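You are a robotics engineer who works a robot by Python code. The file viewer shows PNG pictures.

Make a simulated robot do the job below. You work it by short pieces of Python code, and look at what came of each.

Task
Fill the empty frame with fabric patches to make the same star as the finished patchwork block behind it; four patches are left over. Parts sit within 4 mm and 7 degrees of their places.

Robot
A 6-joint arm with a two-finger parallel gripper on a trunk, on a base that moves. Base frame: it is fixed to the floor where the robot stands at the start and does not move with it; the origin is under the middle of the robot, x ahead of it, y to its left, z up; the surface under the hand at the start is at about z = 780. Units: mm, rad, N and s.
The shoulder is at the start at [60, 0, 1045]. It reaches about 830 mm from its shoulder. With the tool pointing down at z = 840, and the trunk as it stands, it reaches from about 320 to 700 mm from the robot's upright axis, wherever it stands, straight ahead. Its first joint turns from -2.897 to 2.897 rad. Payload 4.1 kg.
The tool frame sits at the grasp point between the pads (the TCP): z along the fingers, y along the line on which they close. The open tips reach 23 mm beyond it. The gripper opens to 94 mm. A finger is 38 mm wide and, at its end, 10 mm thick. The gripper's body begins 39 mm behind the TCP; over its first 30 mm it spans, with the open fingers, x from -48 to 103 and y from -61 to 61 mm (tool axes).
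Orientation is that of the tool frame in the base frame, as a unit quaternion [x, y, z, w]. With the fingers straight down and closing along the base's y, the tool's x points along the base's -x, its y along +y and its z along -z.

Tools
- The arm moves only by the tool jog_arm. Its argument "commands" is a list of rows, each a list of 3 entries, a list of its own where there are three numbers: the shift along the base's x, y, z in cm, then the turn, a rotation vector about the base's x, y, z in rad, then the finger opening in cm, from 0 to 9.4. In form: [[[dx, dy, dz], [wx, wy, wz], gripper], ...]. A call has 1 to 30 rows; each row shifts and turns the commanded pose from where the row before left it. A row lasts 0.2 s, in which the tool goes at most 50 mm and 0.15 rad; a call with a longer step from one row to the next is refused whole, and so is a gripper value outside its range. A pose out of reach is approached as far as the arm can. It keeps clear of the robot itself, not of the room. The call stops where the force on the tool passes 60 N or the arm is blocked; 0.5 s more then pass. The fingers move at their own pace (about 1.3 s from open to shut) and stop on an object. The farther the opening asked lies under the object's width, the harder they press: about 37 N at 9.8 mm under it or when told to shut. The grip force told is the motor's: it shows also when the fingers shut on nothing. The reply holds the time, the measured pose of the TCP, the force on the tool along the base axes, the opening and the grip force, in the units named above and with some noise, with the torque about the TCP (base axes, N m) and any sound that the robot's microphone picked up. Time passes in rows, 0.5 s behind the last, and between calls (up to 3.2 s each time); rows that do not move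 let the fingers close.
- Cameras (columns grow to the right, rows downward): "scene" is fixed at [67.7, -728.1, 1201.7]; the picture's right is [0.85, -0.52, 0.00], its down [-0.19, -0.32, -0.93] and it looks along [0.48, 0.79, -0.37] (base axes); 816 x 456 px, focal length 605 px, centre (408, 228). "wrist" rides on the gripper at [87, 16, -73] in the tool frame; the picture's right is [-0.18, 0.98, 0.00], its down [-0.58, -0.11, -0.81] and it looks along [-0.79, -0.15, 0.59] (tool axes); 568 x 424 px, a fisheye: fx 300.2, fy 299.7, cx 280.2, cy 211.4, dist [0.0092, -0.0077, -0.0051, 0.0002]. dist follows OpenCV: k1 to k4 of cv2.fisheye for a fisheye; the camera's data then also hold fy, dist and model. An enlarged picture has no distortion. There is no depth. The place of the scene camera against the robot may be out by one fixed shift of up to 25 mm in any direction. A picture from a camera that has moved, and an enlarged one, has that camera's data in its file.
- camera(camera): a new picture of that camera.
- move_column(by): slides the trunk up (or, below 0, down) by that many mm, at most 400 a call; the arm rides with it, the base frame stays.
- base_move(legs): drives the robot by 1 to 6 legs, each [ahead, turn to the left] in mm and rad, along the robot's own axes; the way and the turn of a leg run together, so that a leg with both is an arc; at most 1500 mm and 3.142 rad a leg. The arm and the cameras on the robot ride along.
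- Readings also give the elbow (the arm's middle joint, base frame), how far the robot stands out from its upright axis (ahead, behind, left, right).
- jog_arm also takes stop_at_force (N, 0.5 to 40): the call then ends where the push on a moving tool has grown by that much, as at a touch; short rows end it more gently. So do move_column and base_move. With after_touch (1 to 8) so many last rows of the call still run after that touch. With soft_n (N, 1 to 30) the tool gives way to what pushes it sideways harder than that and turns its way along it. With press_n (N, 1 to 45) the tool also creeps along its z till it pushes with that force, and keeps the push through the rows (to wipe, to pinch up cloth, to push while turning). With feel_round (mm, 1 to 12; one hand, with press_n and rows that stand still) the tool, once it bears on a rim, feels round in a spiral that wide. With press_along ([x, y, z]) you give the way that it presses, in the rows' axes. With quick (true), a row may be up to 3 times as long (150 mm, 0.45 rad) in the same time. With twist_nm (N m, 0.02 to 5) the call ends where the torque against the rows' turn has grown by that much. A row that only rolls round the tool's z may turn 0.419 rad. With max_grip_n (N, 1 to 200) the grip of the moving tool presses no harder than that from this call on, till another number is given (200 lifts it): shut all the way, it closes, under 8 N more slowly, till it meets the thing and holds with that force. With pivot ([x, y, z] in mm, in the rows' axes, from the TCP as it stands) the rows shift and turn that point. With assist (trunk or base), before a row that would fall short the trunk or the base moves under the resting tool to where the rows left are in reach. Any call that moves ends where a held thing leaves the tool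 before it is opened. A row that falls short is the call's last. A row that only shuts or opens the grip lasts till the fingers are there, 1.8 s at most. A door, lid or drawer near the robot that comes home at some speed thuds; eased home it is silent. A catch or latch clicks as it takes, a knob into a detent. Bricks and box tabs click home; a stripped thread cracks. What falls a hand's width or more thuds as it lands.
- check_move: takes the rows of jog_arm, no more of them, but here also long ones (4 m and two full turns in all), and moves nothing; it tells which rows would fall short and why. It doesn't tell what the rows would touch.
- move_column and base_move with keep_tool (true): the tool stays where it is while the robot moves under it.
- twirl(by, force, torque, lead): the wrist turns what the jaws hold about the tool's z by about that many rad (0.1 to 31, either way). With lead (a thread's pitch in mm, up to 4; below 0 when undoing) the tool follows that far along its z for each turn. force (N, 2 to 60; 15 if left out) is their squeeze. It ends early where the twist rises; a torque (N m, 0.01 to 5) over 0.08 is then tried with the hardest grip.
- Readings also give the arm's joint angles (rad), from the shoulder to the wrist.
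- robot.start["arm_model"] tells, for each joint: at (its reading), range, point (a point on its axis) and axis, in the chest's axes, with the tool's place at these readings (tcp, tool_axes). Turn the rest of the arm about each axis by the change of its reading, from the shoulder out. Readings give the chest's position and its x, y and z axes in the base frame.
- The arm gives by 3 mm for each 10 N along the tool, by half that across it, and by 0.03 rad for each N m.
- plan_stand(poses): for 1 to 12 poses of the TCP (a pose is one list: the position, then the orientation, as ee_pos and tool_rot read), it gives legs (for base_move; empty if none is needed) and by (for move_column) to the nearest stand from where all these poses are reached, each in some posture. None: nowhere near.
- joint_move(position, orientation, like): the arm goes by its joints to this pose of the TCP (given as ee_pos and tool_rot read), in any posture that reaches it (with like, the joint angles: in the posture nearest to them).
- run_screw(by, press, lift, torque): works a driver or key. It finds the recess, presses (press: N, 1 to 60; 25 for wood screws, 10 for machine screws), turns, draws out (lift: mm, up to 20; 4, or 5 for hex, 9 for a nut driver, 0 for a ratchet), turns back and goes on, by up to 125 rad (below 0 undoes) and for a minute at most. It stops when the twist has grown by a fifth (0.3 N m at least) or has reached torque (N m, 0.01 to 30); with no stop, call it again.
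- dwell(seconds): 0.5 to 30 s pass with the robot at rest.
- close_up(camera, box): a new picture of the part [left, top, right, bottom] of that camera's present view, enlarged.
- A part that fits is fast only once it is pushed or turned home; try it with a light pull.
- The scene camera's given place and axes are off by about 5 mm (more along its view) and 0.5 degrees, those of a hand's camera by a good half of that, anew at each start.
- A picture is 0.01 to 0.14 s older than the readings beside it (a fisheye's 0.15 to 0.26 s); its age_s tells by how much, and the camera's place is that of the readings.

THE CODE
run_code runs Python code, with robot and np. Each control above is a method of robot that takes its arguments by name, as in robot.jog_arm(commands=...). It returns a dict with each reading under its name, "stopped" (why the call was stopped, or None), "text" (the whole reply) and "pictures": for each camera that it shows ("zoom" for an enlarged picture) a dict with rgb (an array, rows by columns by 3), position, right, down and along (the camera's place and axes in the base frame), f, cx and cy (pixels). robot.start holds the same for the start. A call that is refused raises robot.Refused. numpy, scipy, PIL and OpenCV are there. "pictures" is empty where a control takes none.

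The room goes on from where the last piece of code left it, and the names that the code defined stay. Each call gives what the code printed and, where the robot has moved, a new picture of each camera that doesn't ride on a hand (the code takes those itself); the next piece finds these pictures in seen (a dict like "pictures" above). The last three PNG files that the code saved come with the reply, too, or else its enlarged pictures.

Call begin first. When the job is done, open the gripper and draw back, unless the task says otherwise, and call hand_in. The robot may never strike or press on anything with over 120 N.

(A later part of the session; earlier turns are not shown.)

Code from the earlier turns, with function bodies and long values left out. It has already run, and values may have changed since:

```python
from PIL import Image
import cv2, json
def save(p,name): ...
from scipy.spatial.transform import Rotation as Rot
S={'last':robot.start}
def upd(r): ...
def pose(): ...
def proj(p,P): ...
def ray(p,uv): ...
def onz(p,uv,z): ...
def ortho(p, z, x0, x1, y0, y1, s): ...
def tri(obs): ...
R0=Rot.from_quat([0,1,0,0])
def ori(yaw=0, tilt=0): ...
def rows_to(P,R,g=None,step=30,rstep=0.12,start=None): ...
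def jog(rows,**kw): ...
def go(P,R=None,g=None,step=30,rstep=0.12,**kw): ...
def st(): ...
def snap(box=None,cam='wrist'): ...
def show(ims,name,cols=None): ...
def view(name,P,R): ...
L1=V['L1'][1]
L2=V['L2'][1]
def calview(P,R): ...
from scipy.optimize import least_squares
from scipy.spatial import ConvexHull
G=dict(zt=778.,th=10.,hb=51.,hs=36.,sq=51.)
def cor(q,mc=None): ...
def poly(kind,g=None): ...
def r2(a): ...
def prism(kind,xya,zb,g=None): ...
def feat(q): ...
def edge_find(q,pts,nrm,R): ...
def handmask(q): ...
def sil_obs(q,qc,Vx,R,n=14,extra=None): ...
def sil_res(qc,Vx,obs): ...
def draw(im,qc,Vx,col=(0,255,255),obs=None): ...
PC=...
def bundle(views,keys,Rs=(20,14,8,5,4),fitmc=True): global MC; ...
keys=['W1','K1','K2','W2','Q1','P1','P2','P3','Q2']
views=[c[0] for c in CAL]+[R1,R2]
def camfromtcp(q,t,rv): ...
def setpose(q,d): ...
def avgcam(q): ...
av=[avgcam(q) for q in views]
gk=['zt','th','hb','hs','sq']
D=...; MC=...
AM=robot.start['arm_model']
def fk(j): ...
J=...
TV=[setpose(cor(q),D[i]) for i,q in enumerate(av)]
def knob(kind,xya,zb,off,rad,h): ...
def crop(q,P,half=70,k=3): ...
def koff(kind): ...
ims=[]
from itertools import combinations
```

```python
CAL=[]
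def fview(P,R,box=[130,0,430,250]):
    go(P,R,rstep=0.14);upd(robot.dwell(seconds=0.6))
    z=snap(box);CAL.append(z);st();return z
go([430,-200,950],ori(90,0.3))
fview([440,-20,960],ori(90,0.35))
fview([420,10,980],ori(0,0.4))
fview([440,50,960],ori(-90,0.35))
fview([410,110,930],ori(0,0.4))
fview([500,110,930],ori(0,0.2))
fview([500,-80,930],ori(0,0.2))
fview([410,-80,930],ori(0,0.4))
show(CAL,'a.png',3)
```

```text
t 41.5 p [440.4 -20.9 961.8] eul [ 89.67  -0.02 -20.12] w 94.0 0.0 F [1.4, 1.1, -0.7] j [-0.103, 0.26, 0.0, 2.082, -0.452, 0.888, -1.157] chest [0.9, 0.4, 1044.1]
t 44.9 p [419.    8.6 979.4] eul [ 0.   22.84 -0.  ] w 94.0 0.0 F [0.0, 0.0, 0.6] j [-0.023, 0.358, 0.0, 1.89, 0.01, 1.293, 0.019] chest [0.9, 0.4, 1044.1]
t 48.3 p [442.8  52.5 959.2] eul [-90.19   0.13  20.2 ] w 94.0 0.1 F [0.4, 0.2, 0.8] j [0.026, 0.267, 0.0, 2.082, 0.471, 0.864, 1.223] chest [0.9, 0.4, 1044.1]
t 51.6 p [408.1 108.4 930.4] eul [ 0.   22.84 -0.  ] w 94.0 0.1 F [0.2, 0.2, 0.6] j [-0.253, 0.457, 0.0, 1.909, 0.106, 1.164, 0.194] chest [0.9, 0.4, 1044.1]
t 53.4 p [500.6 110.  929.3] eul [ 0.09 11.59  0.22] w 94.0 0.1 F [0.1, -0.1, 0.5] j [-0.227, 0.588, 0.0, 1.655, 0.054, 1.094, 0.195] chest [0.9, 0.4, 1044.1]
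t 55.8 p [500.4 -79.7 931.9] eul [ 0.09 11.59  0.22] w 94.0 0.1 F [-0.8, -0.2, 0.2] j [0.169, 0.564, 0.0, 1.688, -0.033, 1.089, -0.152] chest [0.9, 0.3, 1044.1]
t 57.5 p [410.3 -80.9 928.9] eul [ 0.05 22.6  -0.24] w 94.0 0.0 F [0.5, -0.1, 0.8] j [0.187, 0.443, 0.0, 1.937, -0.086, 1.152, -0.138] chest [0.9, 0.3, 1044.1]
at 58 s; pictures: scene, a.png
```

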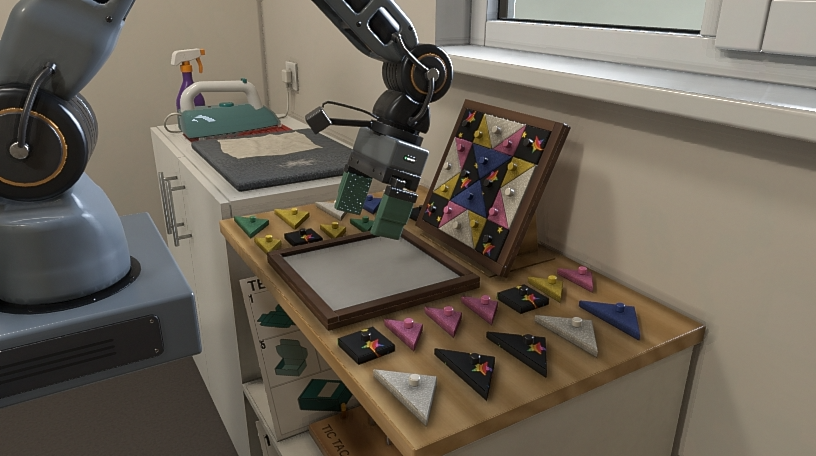

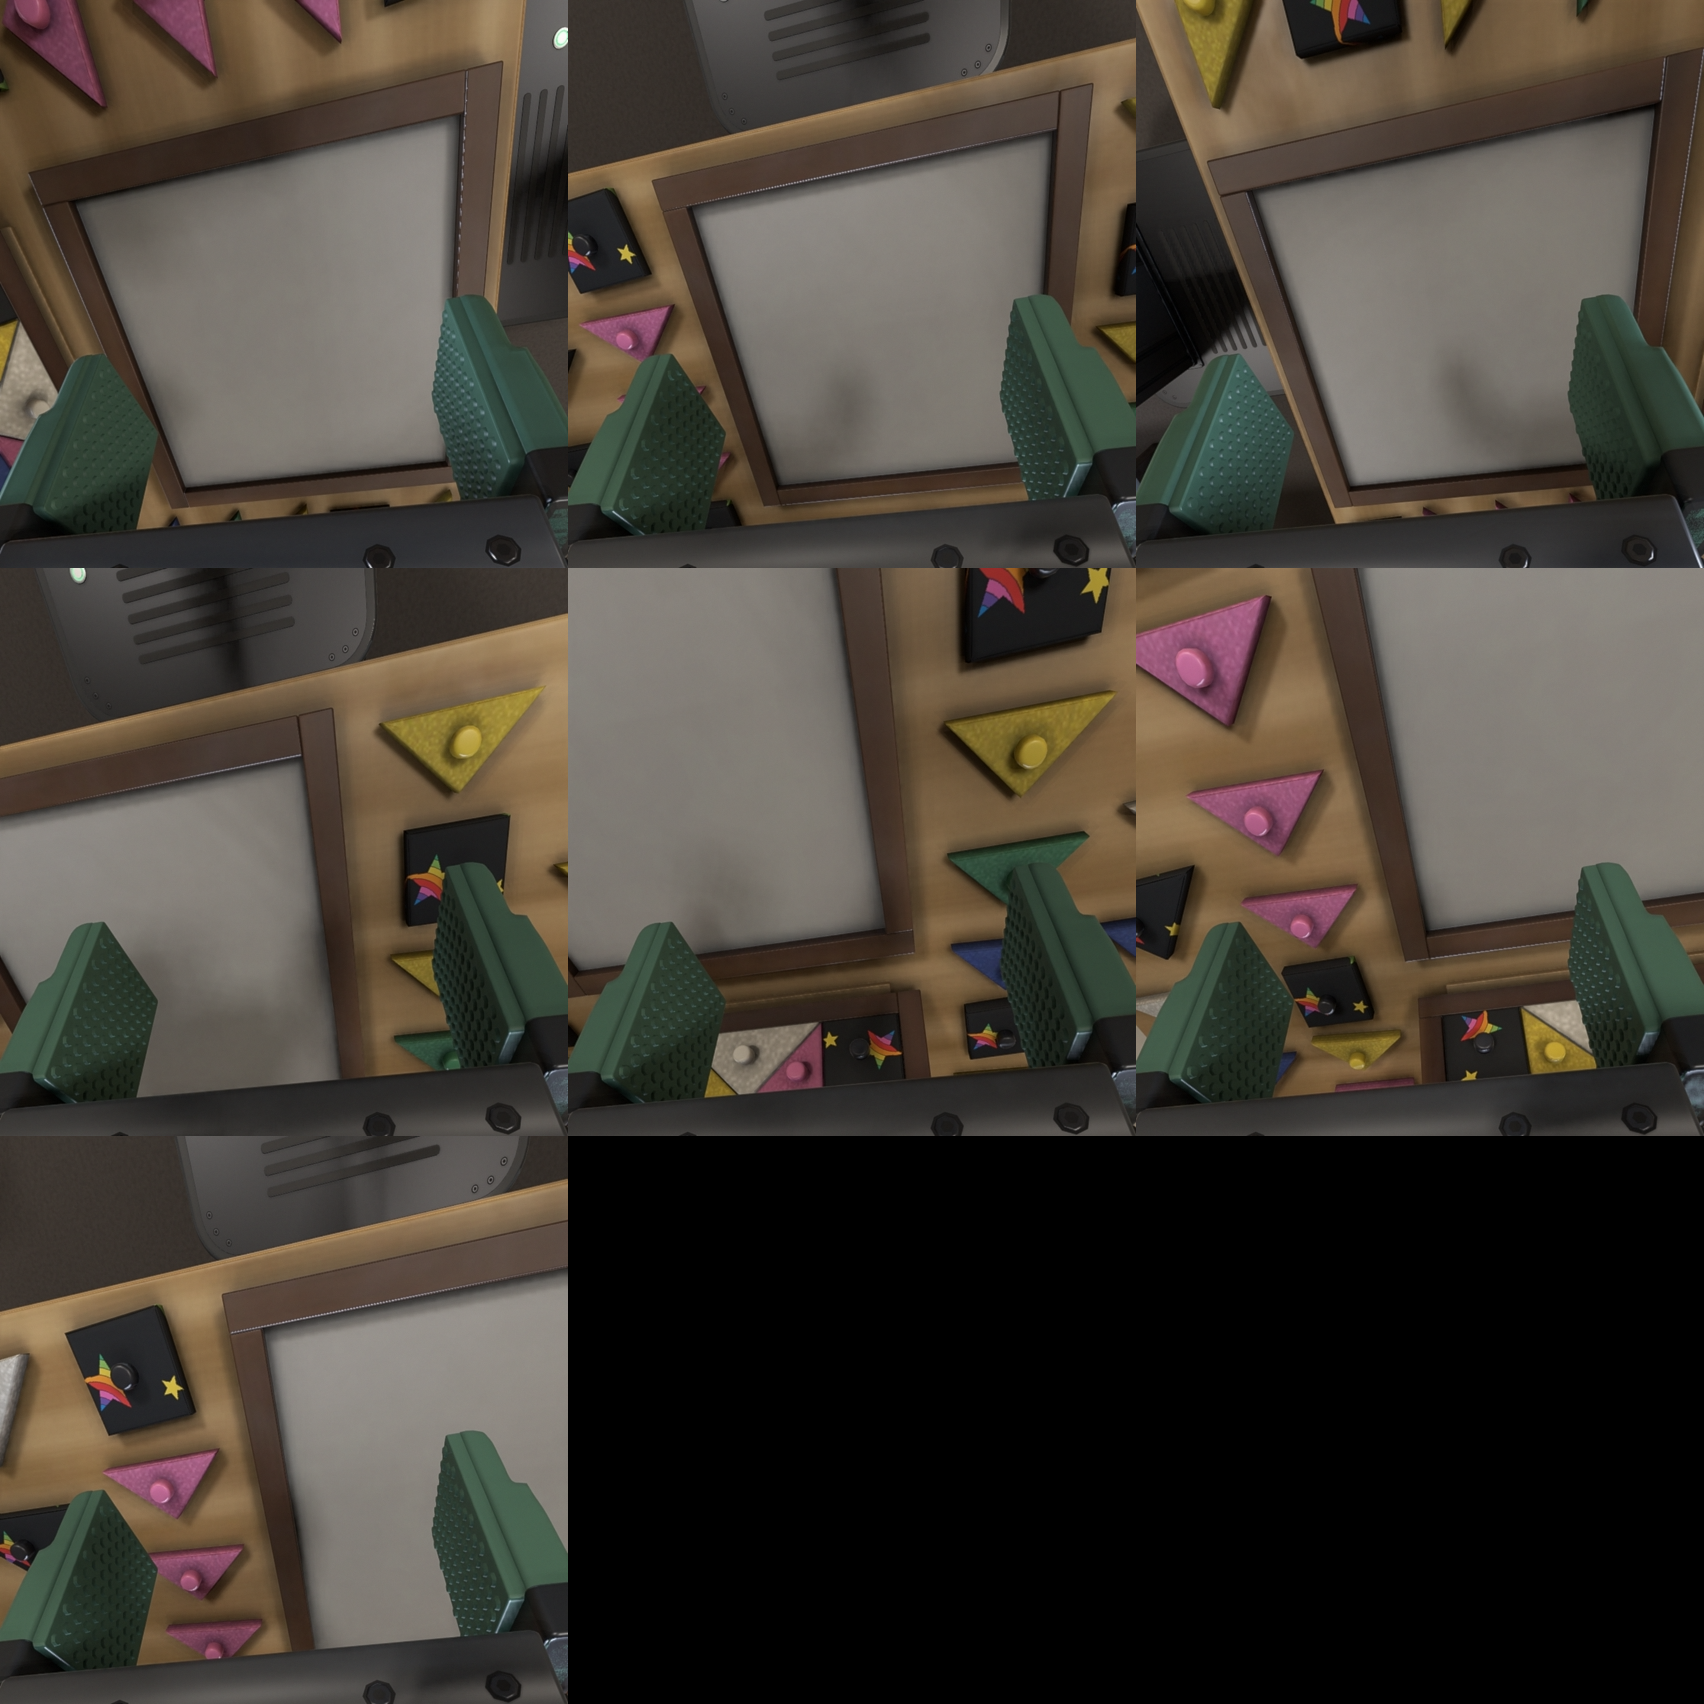

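```python
FV=list(CAL);q=FV[1]
_a=np.array([(0-q['cx'])/q['f'],(535-q['cy'])/q['f'],1]);_b=np.array([(540-q['cx'])/q['f'],(492-q['cy'])/q['f'],1]);BL=np.cross(_a,_b);BL*=np.sign(BL[1]);BL/=np.linalg.norm(BL[:2])
def handmask(q):
    if 'hm' not in q:
        im=q['rgb'].astype(float);g=(im[...,1]>im[...,0]*1.2+1)&(im[...,1]>im[...,2]*0.98)
        g=cv2.morphologyEx(g.astype(np.uint8),cv2.MORPH_OPEN,np.ones((3,3),np.uint8))
        g=cv2.morphologyEx(g,cv2.MORPH_CLOSE,np.ones((7,7),np.uint8))
        n,lab,stt,_=cv2.connectedComponentsWithStats(g);m=np.zeros_like(g)
        for i in range(1,n):
            if stt[i,4]>2500:
                h=cv2.convexHull(np.argwhere(lab==i)[:,::-1].astype(np.int32));cv2.fillConvexPoly(m,h,1)
        H,W=m.shape;vv,uu=np.mgrid[:H,:W]
        m[BL[0]*(uu-q['cx'])/q['f']+BL[1]*(vv-q['cy'])/q['f']+BL[2]>0]=1
        q['hm']=cv2.dilate(m,np.ones((17,17),np.uint8))>0
    return q['hm']
FR=dict(x=447.,y=14.,a=0.,hi=105.,ho=121.,zr=802.,zf=790.,zb=781.)
def frame_pts(fr):
    c=np.array([[1,1],[-1,1],[-1,-1],[1,-1]])@r2(fr['a']).T;o=np.array([fr['x'],fr['y']])
    return np.concatenate([np.c_[c*h+o,np.full(4,z)] for h,z in[(fr['hi'],fr['zr']),(fr['hi'],fr['zf']),(fr['ho'],fr['zr']),(fr['ho'],fr['zb'])]])
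def frame_edges(qc,fr):
    Vx=frame_pts(fr);E=[];c=r2(fr['a']).T@(qc['position'][:2]-[fr['x'],fr['y']])
    for i,n in enumerate([[0,1],[-1,0],[0,-1],[1,0]]):
        d=c@n;j=(i+1)%4
        E.append((i+4,j+4) if d<fr['hi'] else (i,j))
        E.append((i+8,j+8) if d<fr['ho'] else (i+12,j+12))
    return Vx,E
def seg_obs(q,qc,Vx,E,R,n=30,extra=None,t0=0.05):
    H,W=q['rgb'].shape[:2];out=[];hm=handmask(q)
    for a,b in E:
        t=np.linspace(t0,1-t0,n);X=Vx[a]+t[:,None]*(Vx[b]-Vx[a])
        ok=(X-qc['position'])@qc['along']>10
        pts=proj(qc,X);ok&=(pts[:,0]>R+3)&(pts[:,0]<W-R-4)&(pts[:,1]>R+3)&(pts[:,1]<H-R-4)
        if extra is not None:ok&=extra(X,a,b)
        if ok.sum()==0:continue
        pts=pts[ok];X=X[ok];d=proj(qc,X[0]+(Vx[b]-Vx[a])*0.01)[0]-pts[0];d/=np.linalg.norm(d)
        pts=pts[~hm[pts[:,1].astype(int),pts[:,0].astype(int)]]
        if len(pts)==0:continue
        e,ok,_=edge_find(q,pts,np.tile([d[1],-d[0]],(len(pts),1)),R)
        if ok.any():out.append((a,b,e[ok]))
    return out
def seg_res(qc,Vx,obs):
    Cc=(Vx-qc['position'])@np.array([qc['right'],qc['down'],qc['along']]).T;res=[]
    for a,b,e in obs:
        l=np.cross(Cc[a],Cc[b]);l=l/np.hypot(l[0],l[1])
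        res.append(l[0]*(e[:,0]-qc['cx'])+l[1]*(e[:,1]-qc['cy'])+l[2]*qc['f'])
    return np.concatenate(res) if res else np.zeros(0)
def drawseg(im,qc,Vx,E,col=(0,255,255),obs=None):
    for a,b in E:
        X=Vx[a]+np.linspace(0,1,20)[:,None]*(Vx[b]-Vx[a]);X=X[(X-qc['position'])@qc['along']>10]
        if len(X)>1:cv2.polylines(im,[np.round(proj(qc,X)*16).astype(np.int32)],False,col,1,cv2.LINE_AA,4)
    for a,b,e in obs or []:
        for x in e:cv2.circle(im,(int(round(x[0])),int(round(x[1]))),1,(255,0,0),-1)
for k in ['B1','W4','B2','W3','yb','gb']: PC[k][1]+=2;PC[k][2]+=2.5 if k=='B1' else 0
for k in ['Y1','P4']: PC[k][2]+=2.3;PC[k][1]+=0
for k in ['Y2','Y3','gs','bs','Y4']: PC[k][1]-=2
ims=[]
for z in FV+[L1,L2]:
    qc=cor(avgcam(z));im=z['rgb'].copy();drawseg(im,qc,*frame_edges(qc,FR))
    for k in PC:
        Vx=prism(PC[k][0],PC[k][1:],G['zt'])
        if ((Vx-qc['position'])@qc['along']).min()>20:draw(im,qc,Vx)
    ims.append(im)
show(ims,'a.png',3)
```

```text
at 58 s; pictures: a.png
```

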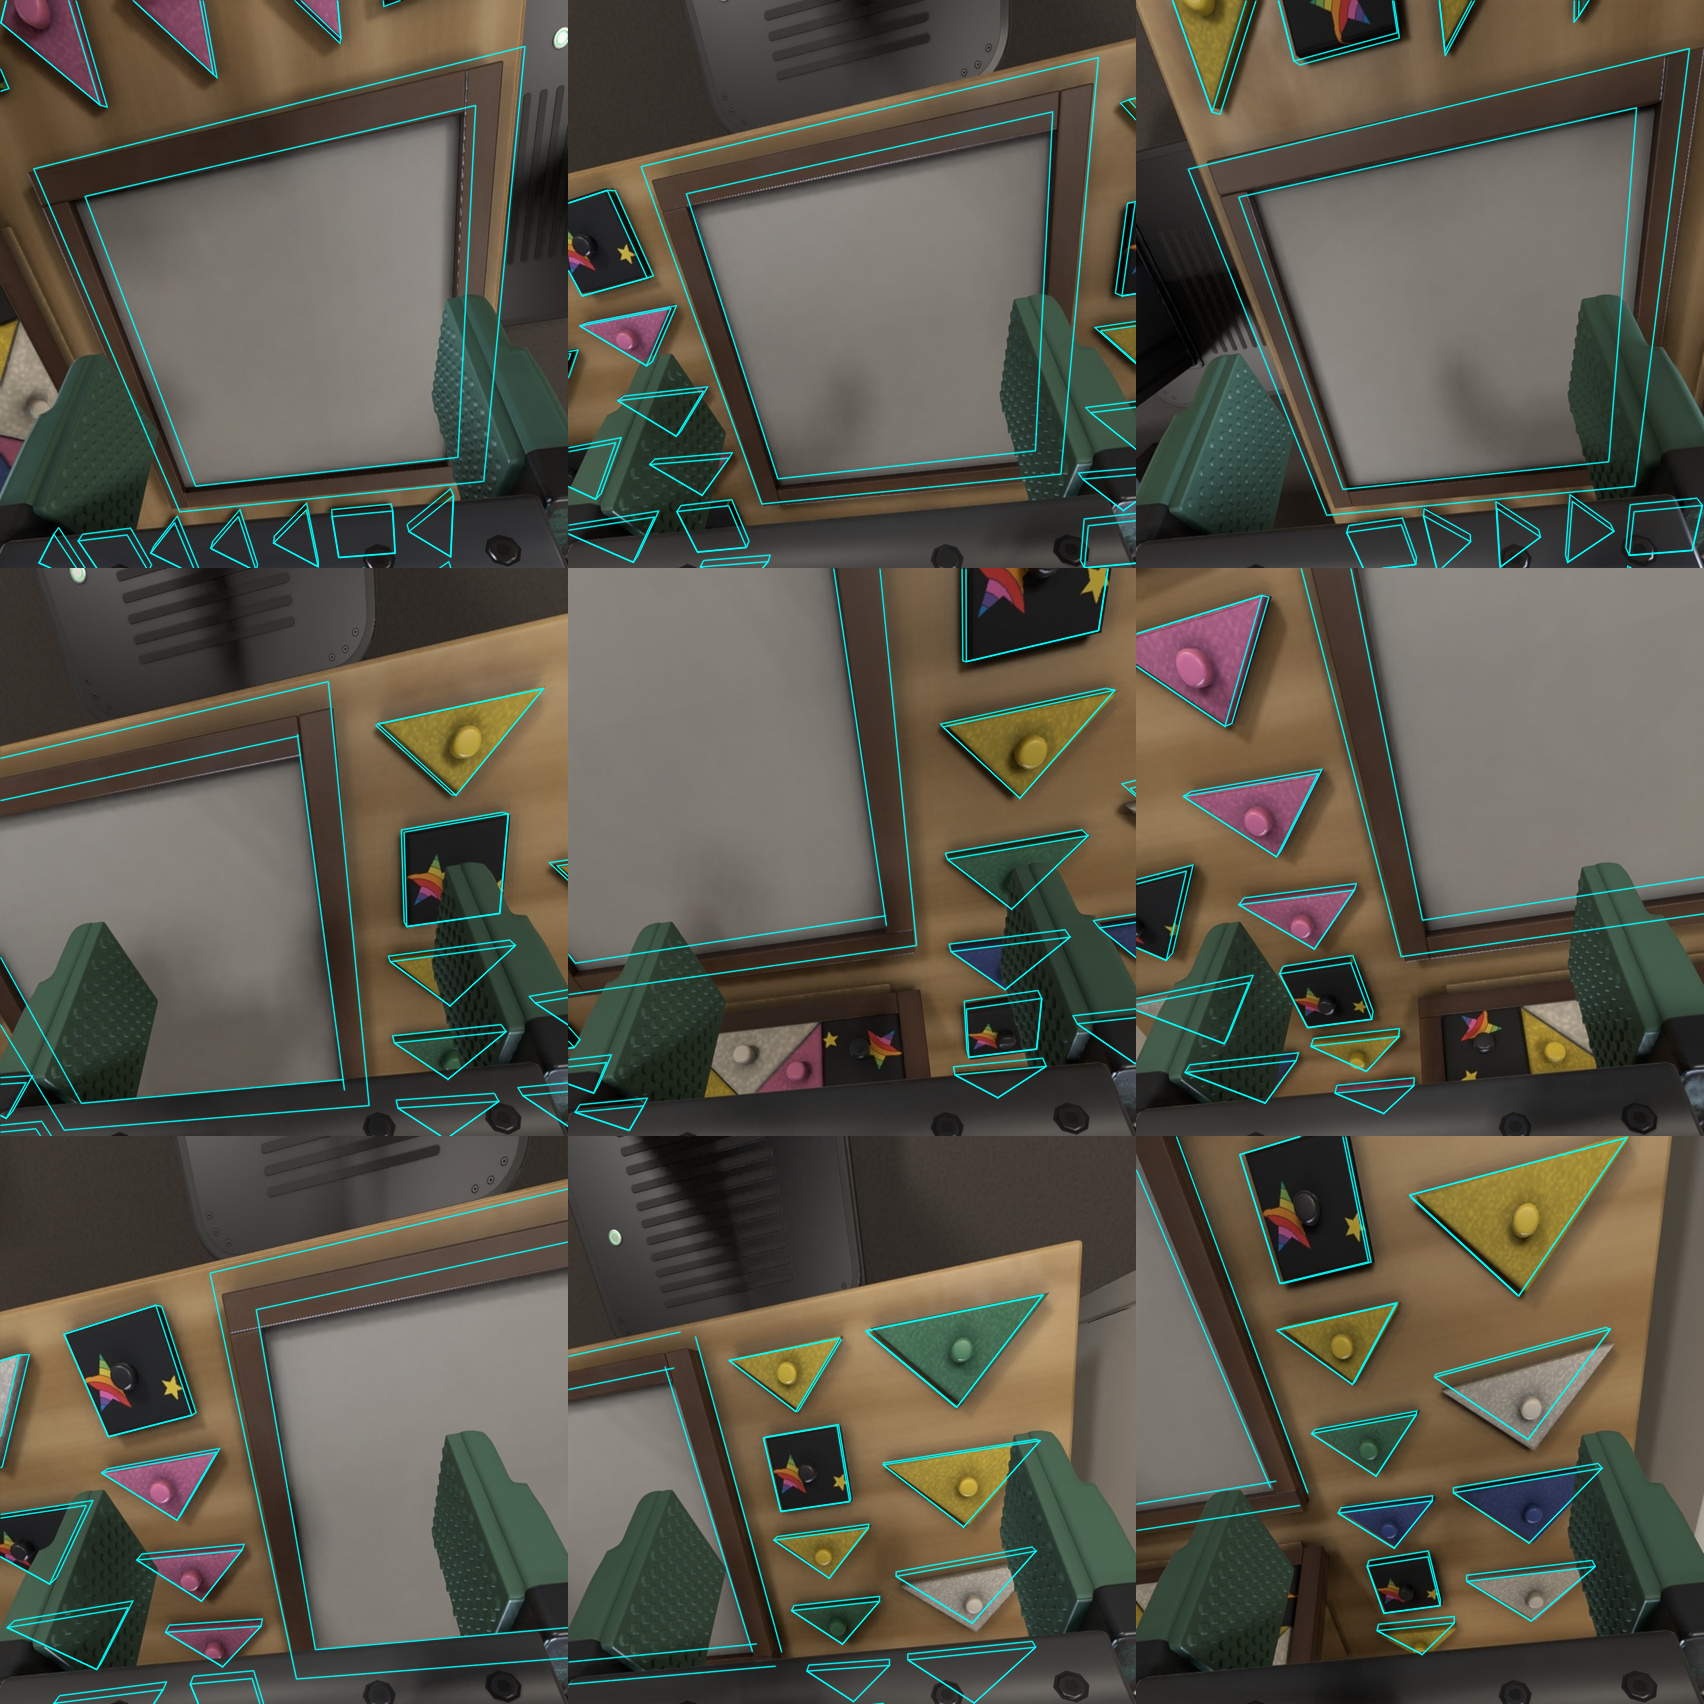

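```python
def gn(x,blocks,prior,iters=6,c=0.6):
    # blocks: list of (idx, fun(x[idx])->res px); prior: (mean, sigma)
    x=x.copy();mu,sg=prior
    for it in range(iters):
        Hs=np.diag(1/sg**2);g=(x-mu)/sg**2
        for idx,fun in blocks:
            xi=x[idx];r=fun(xi)
            if len(r)==0:continue
            Jm=np.empty((len(r),len(idx)))
            for j in range(len(idx)):
                d=xi.copy();d[j]+=1e-4;Jm[:,j]=(fun(d)-r)/1e-4
            w=1/(1+(r/c)**2)/max(c,0.5)**2
            Hs[np.ix_(idx,idx)]+=Jm.T@(Jm*w[:,None]);g[idx]+=Jm.T@(w*r)
        x-=np.linalg.solve(Hs,g)
    return x,np.linalg.inv(Hs)
def fastpose(q,d):
    M=cv2.Rodrigues(np.asarray(d[3:6],float))[0]
    return dict(position=q['position']+d[:3],right=M@q['right'],down=M@q['down'],along=M@q['along'],f=q['f'],cx=q['cx'],cy=q['cy'])
def sil_edges(qc,Vx):
    uv=proj(qc,Vx);hv=ConvexHull(uv).vertices;m=len(Vx)//2
    return [(a,b) for a,b in zip(hv,np.roll(hv,-1)) if a%m!=b%m]
FR.update(x=455.,y=15.,ho=120.,zr=799.,zf=788.);PC['W3'][1]+=8
allv=views+FV+[L1,L2]
for q in allv:q.pop('hm',0)
base=[cor(avgcam(q)) for q in allv];D=np.r_[D,np.zeros((len(allv)-len(D),6))]
fk_=list(FR);pk=list(PC)
for R,c in [(12,4),(8,2),(5,1),(3,0.5),(3,0.4)]:
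    x=np.r_[[FR[k] for k in fk_],np.ravel([PC[k][1:] for k in pk]),D.ravel()];n1=len(fk_);n2=n1+3*len(pk)
    blocks=[];OB=[]
    for vi,q in enumerate(allv):
        qc=fastpose(base[vi],D[vi]);vidx=list(range(n2+6*vi,n2+6*vi+6))
        if vi>=9:
            Vx,E=frame_edges(qc,FR);o=seg_obs(q,qc,Vx,E,R)
            if o:blocks.append((vidx+list(range(n1)),lambda y,b=base[vi],o=o:seg_res(fastpose(b,y[:6]),frame_pts(dict(zip(fk_,y[6:]))),o)));OB.append((vi,'F',o))
        for i,k in enumerate(pk):
            Vx=prism(PC[k][0],PC[k][1:],G['zt'])
            if ((Vx-qc['position'])@qc['along']).min()<20:continue
            o=seg_obs(q,qc,Vx,sil_edges(qc,Vx),R,n=14,t0=0.1)
            if o:blocks.append((vidx+list(range(n1+3*i,n1+3*i+3)),lambda y,b=base[vi],o=o,kk=PC[k][0]:seg_res(fastpose(b,y[:6]),prism(kk,y[6:],G['zt']),o)));OB.append((vi,k,o))
    mu=x.copy();mu[n2:]=0;sg=np.r_[np.full(n2,5.),np.tile([.45,.45,.45,.001,.001,.001],len(allv))]
    x,Cv=gn(x,blocks,(mu,sg),4,c)
    FR.update(zip(fk_,map(float,x[:n1])));D=x[n2:].reshape(-1,6)
    for i,k in enumerate(pk):PC[k][1:]=list(map(float,x[n1+3*i:n1+3*i+3]))
    print(R,{k:round(v,2) for k,v in FR.items()},np.median(np.abs(np.concatenate([f(x[i]) for i,f in blocks]))))
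print(np.round(D*[1,1,1,1e3,1e3,1e3],2))
for k in pk:print(k,np.round(PC[k][1:],1),end='; ')
ims=[]
for vi in range(11,20):
    qc=fastpose(base[vi],D[vi]);im=allv[vi]['rgb'].copy()
    for v,k,o in OB:
        if v==vi:
            if k=='F':drawseg(im,qc,*frame_edges(qc,FR),obs=o)
            else:draw(im,qc,prism(PC[k][0],PC[k][1:],G['zt']),obs=o)
    ims.append(im)
show(ims,'a.png',3)
```

```text
12 {'x': 454.44, 'y': 14.87, 'a': -0.4, 'hi': 104.28, 'ho': 120.36, 'zr': 798.78, 'zf': 792.1, 'zb': 783.19} 0.26891643283667577
8 {'x': 454.52, 'y': 14.78, 'a': -0.45, 'hi': 104.23, 'ho': 120.23, 'zr': 799.04, 'zf': 792.37, 'zb': 783.34} 0.18270691577896514
5 {'x': 454.57, 'y': 14.7, 'a': -0.47, 'hi': 104.22, 'ho': 120.13, 'zr': 799.42, 'zf': 792.46, 'zb': 783.45} 0.14587059702172844
3 {'x': 454.64, 'y': 14.66, 'a': -0.46, 'hi': 104.2, 'ho': 120.08, 'zr': 799.66, 'zf': 792.46, 'zb': 783.6} 0.1174585076263952
3 {'x': 454.64, 'y': 14.66, 'a': -0.46, 'hi': 104.23, 'ho': 120.09, 'zr': 799.69, 'zf': 792.41, 'zb': 783.58} 0.109593471789168
[[ 0.32  0.39  0.3   0.59 -0.27 -0.27]
 [-0.4   0.27 -0.05 -0.05 -0.32  0.87]
 [ 0.16  0.1  -0.32 -0.19  0.38 -0.18]
 [-0.73  0.3   0.11  0.13  0.64  0.31]
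 [-0.26  0.19 -0.41  0.6   0.32 -0.3 ]
 [-0.09  0.46  0.42 -0.08 -0.12  0.02]
 [-0.31  0.22 -0.02 -0.35  0.15 -0.14]
 [-0.23 -0.25  0.34 -0.36 -0.54  0.12]
 [-0.64  0.48  0.04  0.49  0.93  0.53]
 [-0.33  0.47 -0.05  0.22 -0.85  0.23]
 [-0.61  0.51  0.55  0.11  0.62 -0.76]
 [-0.09 -0.23  0.14  1.26  0.24  0.35]
 [ 0.9   0.35  0.13  1.46 -0.26 -0.74]
 [-0.12 -0.79  0.48 -1.38  0.28  0.63]
 [ 0.66 -0.25  0.2  -0.32 -0.86  0.07]
 [ 0.57 -0.13 -0.17 -0.6  -0.66  1.46]
 [-0.29 -0.57 -0.02 -0.83  0.86  0.94]
 [-0.06  0.02  0.2   0.34  0.77  1.35]
 [ 0.85 -0.51 -0.55 -1.03 -0.88  0.96]
 [ 0.71 -1.02  0.49 -1.28 -1.79  1.  ]]
W1 [ 358.9 -267.2    3.3]; K1 [ 438.6 -267.    -0.2]; K2 [ 518.3 -267.6    3.3]; W2 [ 598.6 -268.2    3.3]; B1 [ 675.3 -269.1    0. ]; Q1 [ 358.4 -162.2    3.6]; P1 [ 415.7 -162.5    0.7]; P2 [ 476.  -162.4   -2. ]; P3 [ 536.3 -162.5   -2.3]; Q2 [ 600.2 -168.3    0.8]; Y1 [ 656.4 -162.9   -3.3]; P4 [ 717.2 -163.2   -0.3]; Y2 [356.2 193.1   0.6]; Q3 [419.5 192.7  -0.1]; Y3 [476.7 192.9  -1.3]; gs [536.9 192.5  -0.3]; bs [597.3 192.6  -2.3]; Q4 [660.6 192.3   3.5]; Y4 [725.  191.3  -1.4]; gb [360. 295.   0.]; yb [439.8 297.2   1.3]; W3 [527.7 297.    4.5]; B2 [599.4 296.7   1.5]; W4 [679.3 296.8   1.5];
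at 58 s; pictures: a.png
```

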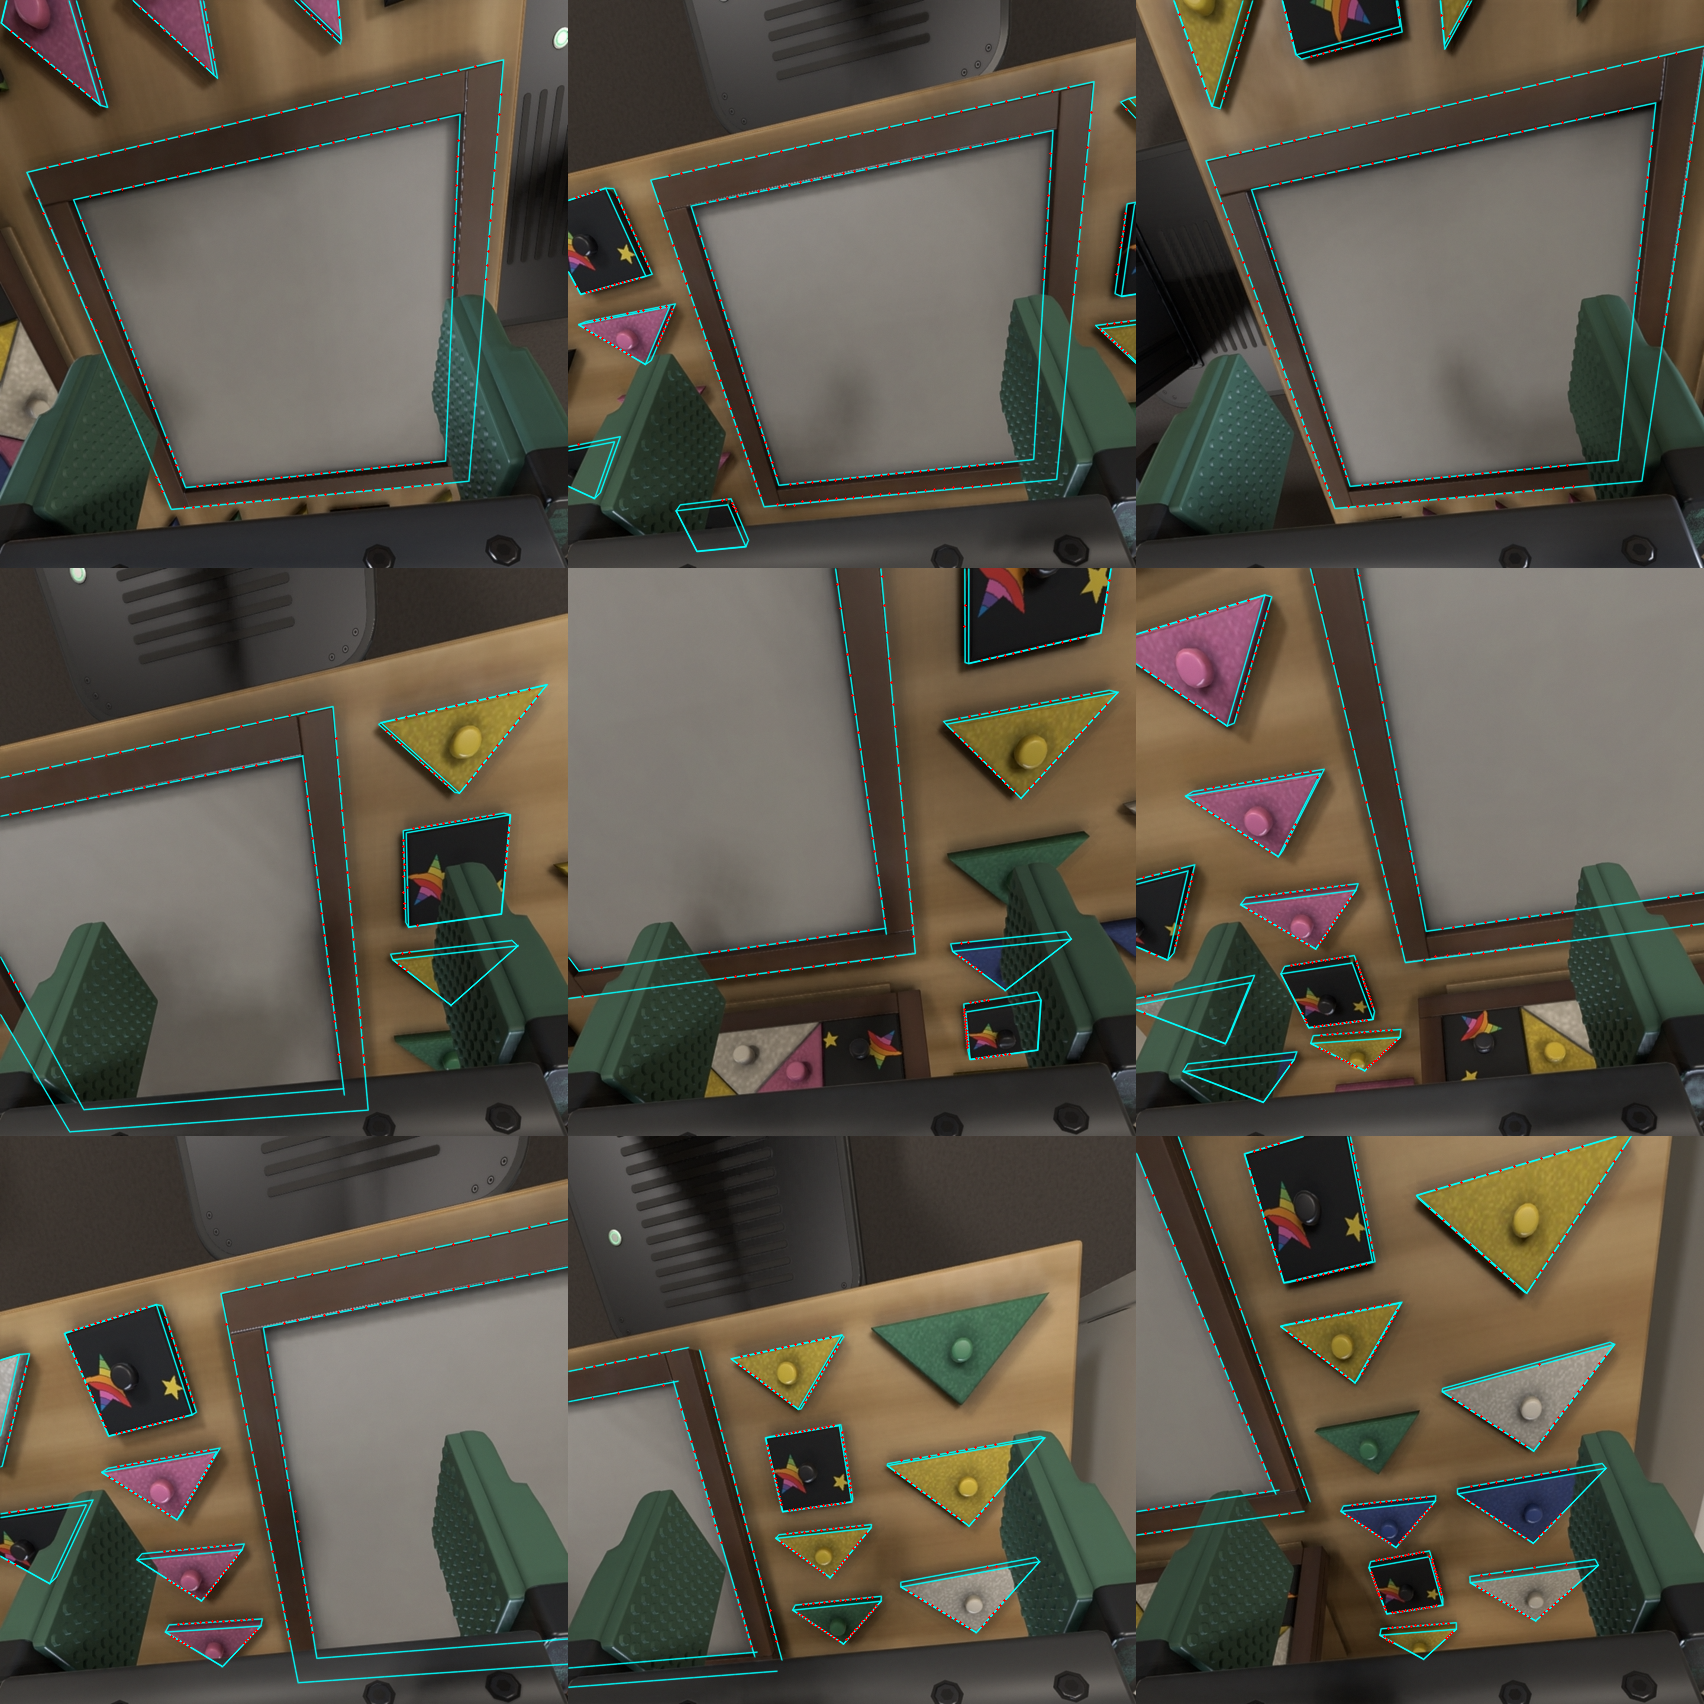

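```python
def setcmd(P,R):S['cmd']=(np.array(P,float),R)
def jog(rows,**kw):
    r=upd(robot.jog_arm(commands=rows,**kw)); S['g']=rows[-1][2]
    P,R=S['cmd']
    for d,w,g in rows:P=P+np.array(d)*10;R=Rot.from_rotvec(w)*R
    setcmd(P,R)
    if r['stopped']: print('STOPPED',r['stopped']);setcmd(*pose())
    return r
def go(P,R=None,g=None,step=30,rstep=0.14,hold=0,**kw):
    if R is None:R=S['cmd'][1]
    rows=rows_to(P,R,g,step,rstep,start=S['cmd']);rows+=[[[0,0,0],[0,0,0],rows[-1][2]]]*hold
    for i in range(0,len(rows),30):
        r=jog(rows[i:i+30],**kw)
        if r['stopped']:break
    return r
def st():
    r=S['last'];p,R=pose();P,Rc=S['cmd']
    print('t',r['clock'],'cmd',np.round(P,1),'err',np.round(p-P,1),np.round(np.degrees((R*Rc.inv()).as_rotvec()),2),'w',r['width'],r['grasp_force'],'F',r['contact_force'],'j',r['joint angles'],'chest',r['chest position'][2])
r=upd(robot.joint_move(position=[450,15,900],orientation=[0,1,0,0]));setcmd([450,15,900],R0);st()
go([450,15,830],R0,g=1.2,hold=8);st()
z1=snap([150,0,430,230]);
r=go([450,15,808],step=1.0,stop_at_force=3);st();print(r['text'])
upd(robot.dwell(seconds=0.6));st()
z2=snap([150,0,430,230])
show([z1,z2],'a.png')
```

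```text
t 58.8 cmd [450.  15. 900.] err [ 0.9 -0.5 -0.8] [ 0.23  0.11 -0.11] w 94.0 0.1 F [-0.7, -0.4, 0.4] j [-0.037, 0.396, 0.0, 2.077, 0.005, 0.67, 0.037] chest 1044.1
t 61.1 cmd [450.  15. 830.] err [ 1.1 -1.1  0.3] [-0.23  0.   -0.23] w 12.3 0.1 F [0.9, -0.6, 0.2] j [-0.038, 0.578, 0.0, 2.073, -0.002, 0.492, 0.044] chest 1044.1
STOPPED stopped in row 18: the force on the tool changed by as much as was asked; the commanded pose now lies on the row's line, as far along as the tool got
t 65.2 cmd [450.2  15.4 814.9] err [0. 0. 0.] [0. 0. 0.] w 12.3 0.0 F [0.0, -0.1, 0.5] j [-0.038, 0.616, 0.0, 2.07, -0.002, 0.456, 0.044] chest 1044.1
clock: 65.2
ee_pos: [450.2, 15.4, 814.9]
tool_rot: [0.002, 1.0, -0.002, 0.0]
contact_force: [0.0, -0.1, 0.5]
wrist_torque: [0.03, -0.01, -0.01]
width: 12.3
grasp_force: 0.0
joint angles: [-0.038, 0.616, 0.0, 2.07, -0.002, 0.456, 0.044]
elbow: [268.5, 8.1, 1276.9]
joints allow a turn about the tool's z of: [2.967, -2.967]
trunk travel left (down, up): [-475.0, 115.0]
robot x, y, heading: [-0.7, 3.7, 0.004]
stands out: [498.0, 255.0, 268.0, 268.0]
chest position: [0.9, 0.4, 1044.1]
chest axes: [[1.0, 0.0, 0.0], [0.0, 1.0, -0.0001], [0.0, 0.0001, 1.0]]
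stopped in row 18: the force on the tool changed by as much as was asked; the commanded pose now lies on the row's line, as far along as the tool got
t 65.8 cmd [450.2  15.4 814.9] err [0. 0. 0.] [0. 0. 0.] w 12.3 0.0 F [0.2, 0.3, 0.2] j [-0.038, 0.616, 0.0, 2.07, -0.002, 0.456, 0.044] chest 1044.1
at 66 s; pictures: scene, a.png
```

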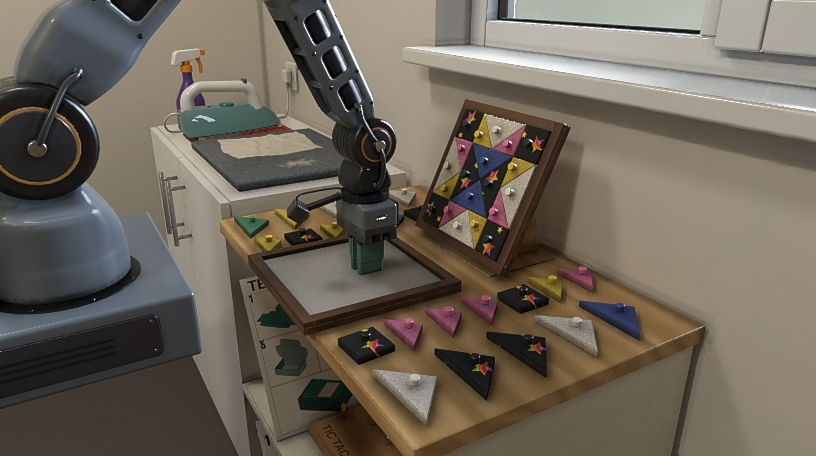

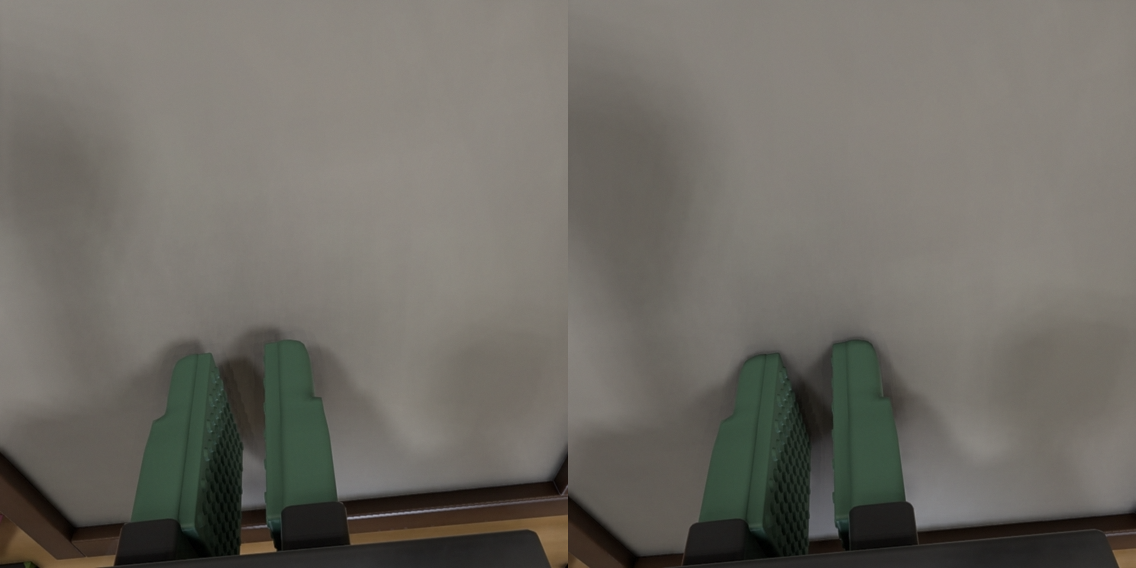

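```python
ims=[]
for z in (z1,z2):
    qc=cor(avgcam(z));im=z['rgb'].copy();drawseg(im,qc,*frame_edges(qc,FR));ims.append(im)
print(onz(cor(avgcam(z1)),[[77,528],[400,496],[553,481],[0,450]],792.4))
print(onz(cor(avgcam(z2)),[[637-568,556],[400,528],[0,495]],792.4))
show(ims,'a.png')
a=snap();s_=snap([220,180,520,350],'scene');save(s_,'b.png');Image.fromarray(a['rgb']).resize((1136,848),Image.LANCZOS).save('c.png')
```

```text
[[528.85484368 -86.07676443 792.4       ]
 [530.52348845  61.87339443 792.4       ]
 [531.31811356 122.15543499 792.4       ]
 [471.75169547 -85.74319522 792.4       ]]
[[526.89446913 -85.02728223 792.4       ]
 [530.01088371  59.57989381 792.4       ]
 [478.39228278 -84.88122981 792.4       ]]
at 66 s; pictures: a.png, b.png, c.png
```

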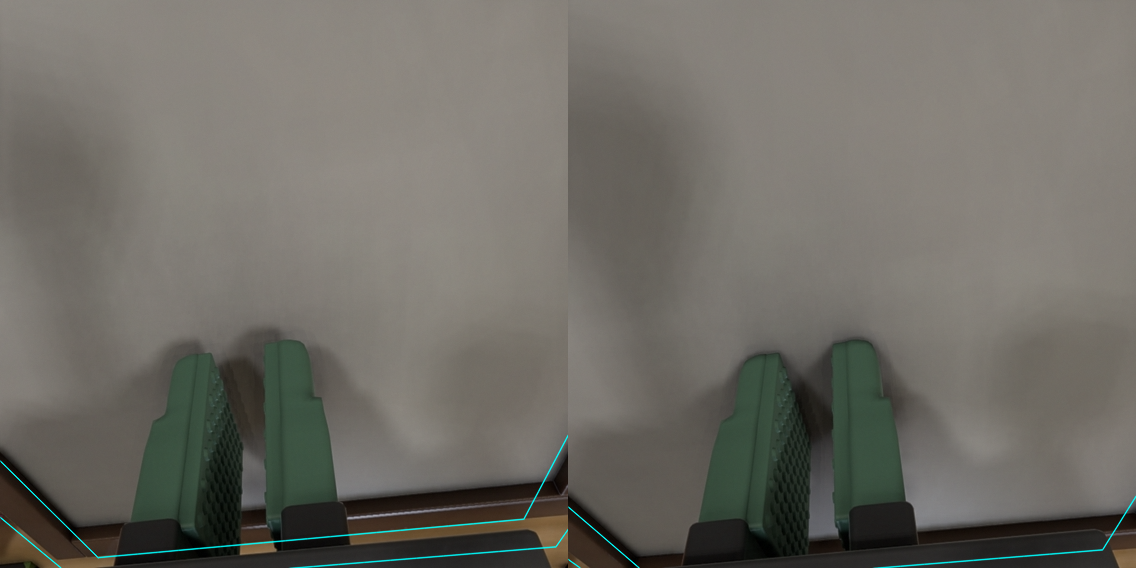

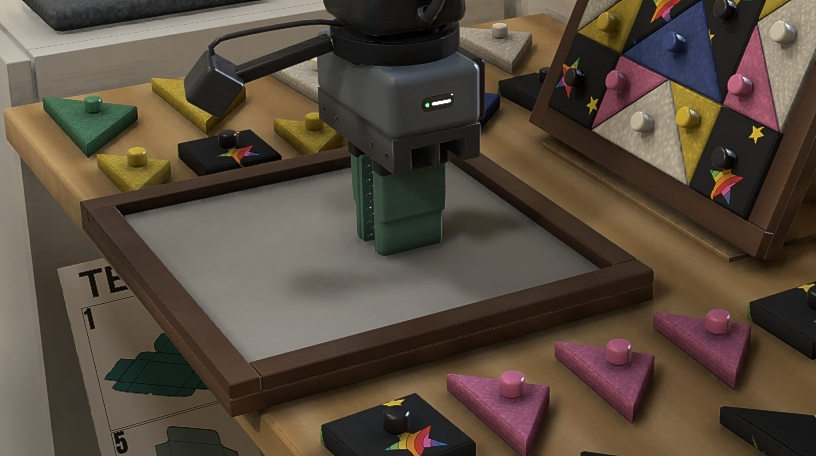

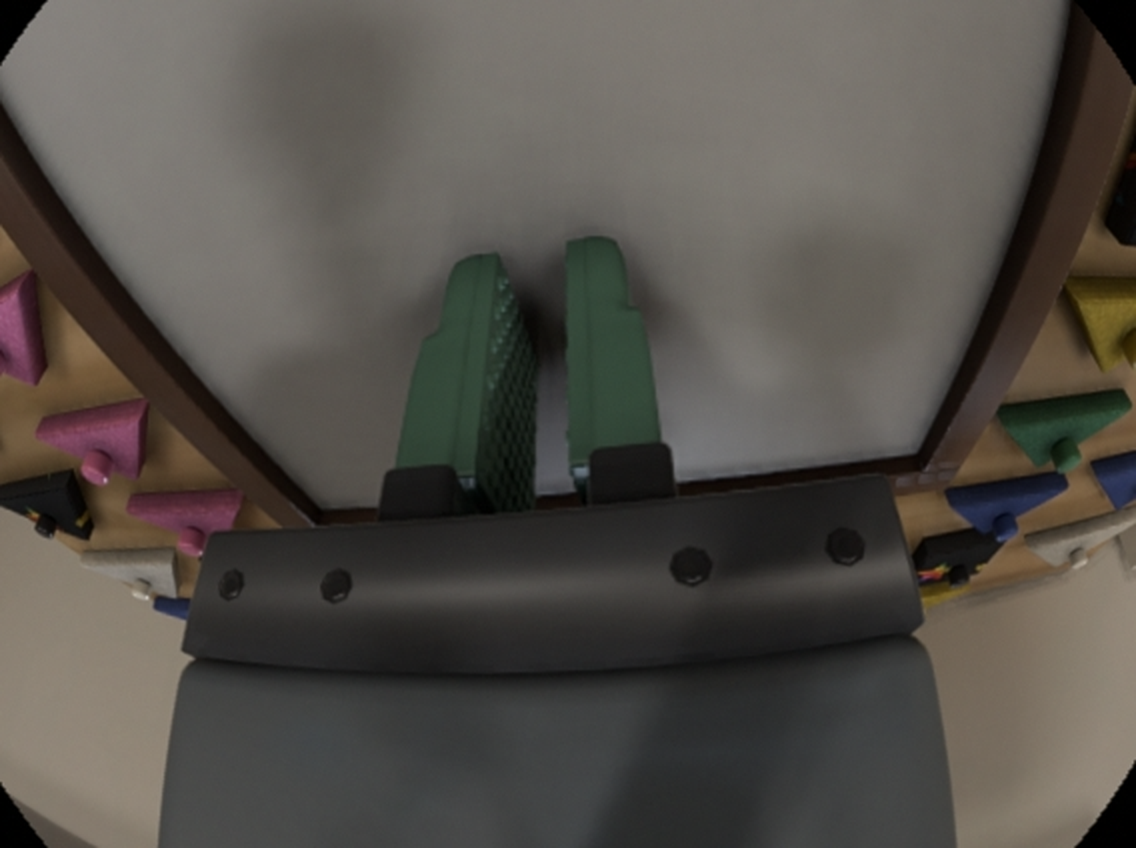

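```python
go([450,15,900],R0,g=9.4);CAL=[]
fview([400,10,980],ori(0,0.45))
fview([410,-20,960],ori(90,0.35))
fview([410,50,960],ori(-90,0.35))
fview([390,110,930],ori(0,0.4))
fview([500,110,930],ori(0,0.2))
fview([500,-80,930],ori(0,0.2))
fview([390,-80,930],ori(0,0.4))
FR0=dict(FR);FR.update(x=425.5,y=18.,a=-0.7)
ims=[]
for z in CAL:
    qc=cor(avgcam(z));im=z['rgb'].copy();drawseg(im,qc,*frame_edges(qc,FR))
    for k in PC:
        Vx=prism(PC[k][0],PC[k][1:],G['zt'])
        if ((Vx-qc['position'])@qc['along']).min()>20:draw(im,qc,Vx)
    ims.append(im)
show(ims,'a.png',3)
```

```text
t 69.1 cmd [400.  10. 980.] err [-0.5 -2.4  0.8] [ 0.36 -0.02  0.03] w 94.0 0.0 F [-0.3, -0.2, 0.4] j [-0.019, 0.328, 0.0, 1.941, 0.014, 1.325, 0.01] chest 1044.1
t 72.5 cmd [410. -20. 960.] err [-0.1 -0.6 -0.6] [-0.15  0.19  0.13] w 94.0 0.1 F [0.5, -0.3, -0.6] j [-0.119, 0.188, 0.0, 2.196, -0.471, 0.86, -1.126] chest 1044.1
t 75.9 cmd [410.  50. 960.] err [ -1.1 -34.7  -1.1] [ -0.56  -0.74 -89.91] w 94.0 0.0 F [0.0, 0.1, -0.4] j [-0.061, 0.016, 0.0, 2.414, -0.089, 0.361, -3.007] chest 1044.1
t 77.1 cmd [390. 110. 930.] err [ 19.3 -93.2  28.3] [  -4.68   -1.94 -179.01] w 94.0 0.0 F [0.5, -0.6, -0.2] j [-0.068, 0.016, 0.0, 2.412, -0.099, 0.368, -3.007] chest 1044.1
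t 78.9 cmd [500. 110. 930.] err [ 17.1 -92.9  28.3] [  31.27   -1.41 -176.3 ] w 94.0 0.1 F [-0.5, 0.4, 0.2] j [-0.049, 0.258, 0.0, 2.159, -0.195, 0.178, -2.927] chest 1044.1
t 80.0 cmd [500. -80. 930.] err [16.9 72.4 27. ] [  32.2    -3.   -176.33] w 94.0 0.0 F [0.3, -0.3, -0.6] j [0.009, 0.258, 0.0, 2.168, -0.15, 0.155, -3.021] chest 1044.1
t 81.9 cmd [390. -80. 930.] err [18.9 75.4 27.4] [  -3.4    -4.27 -179.77] w 94.0 0.0 F [0.1, 0.1, 0.0] j [-0.009, 0.017, 0.0, 2.426, -0.138, 0.34, -3.023] chest 1044.1
at 82 s; pictures: scene, a.png
```

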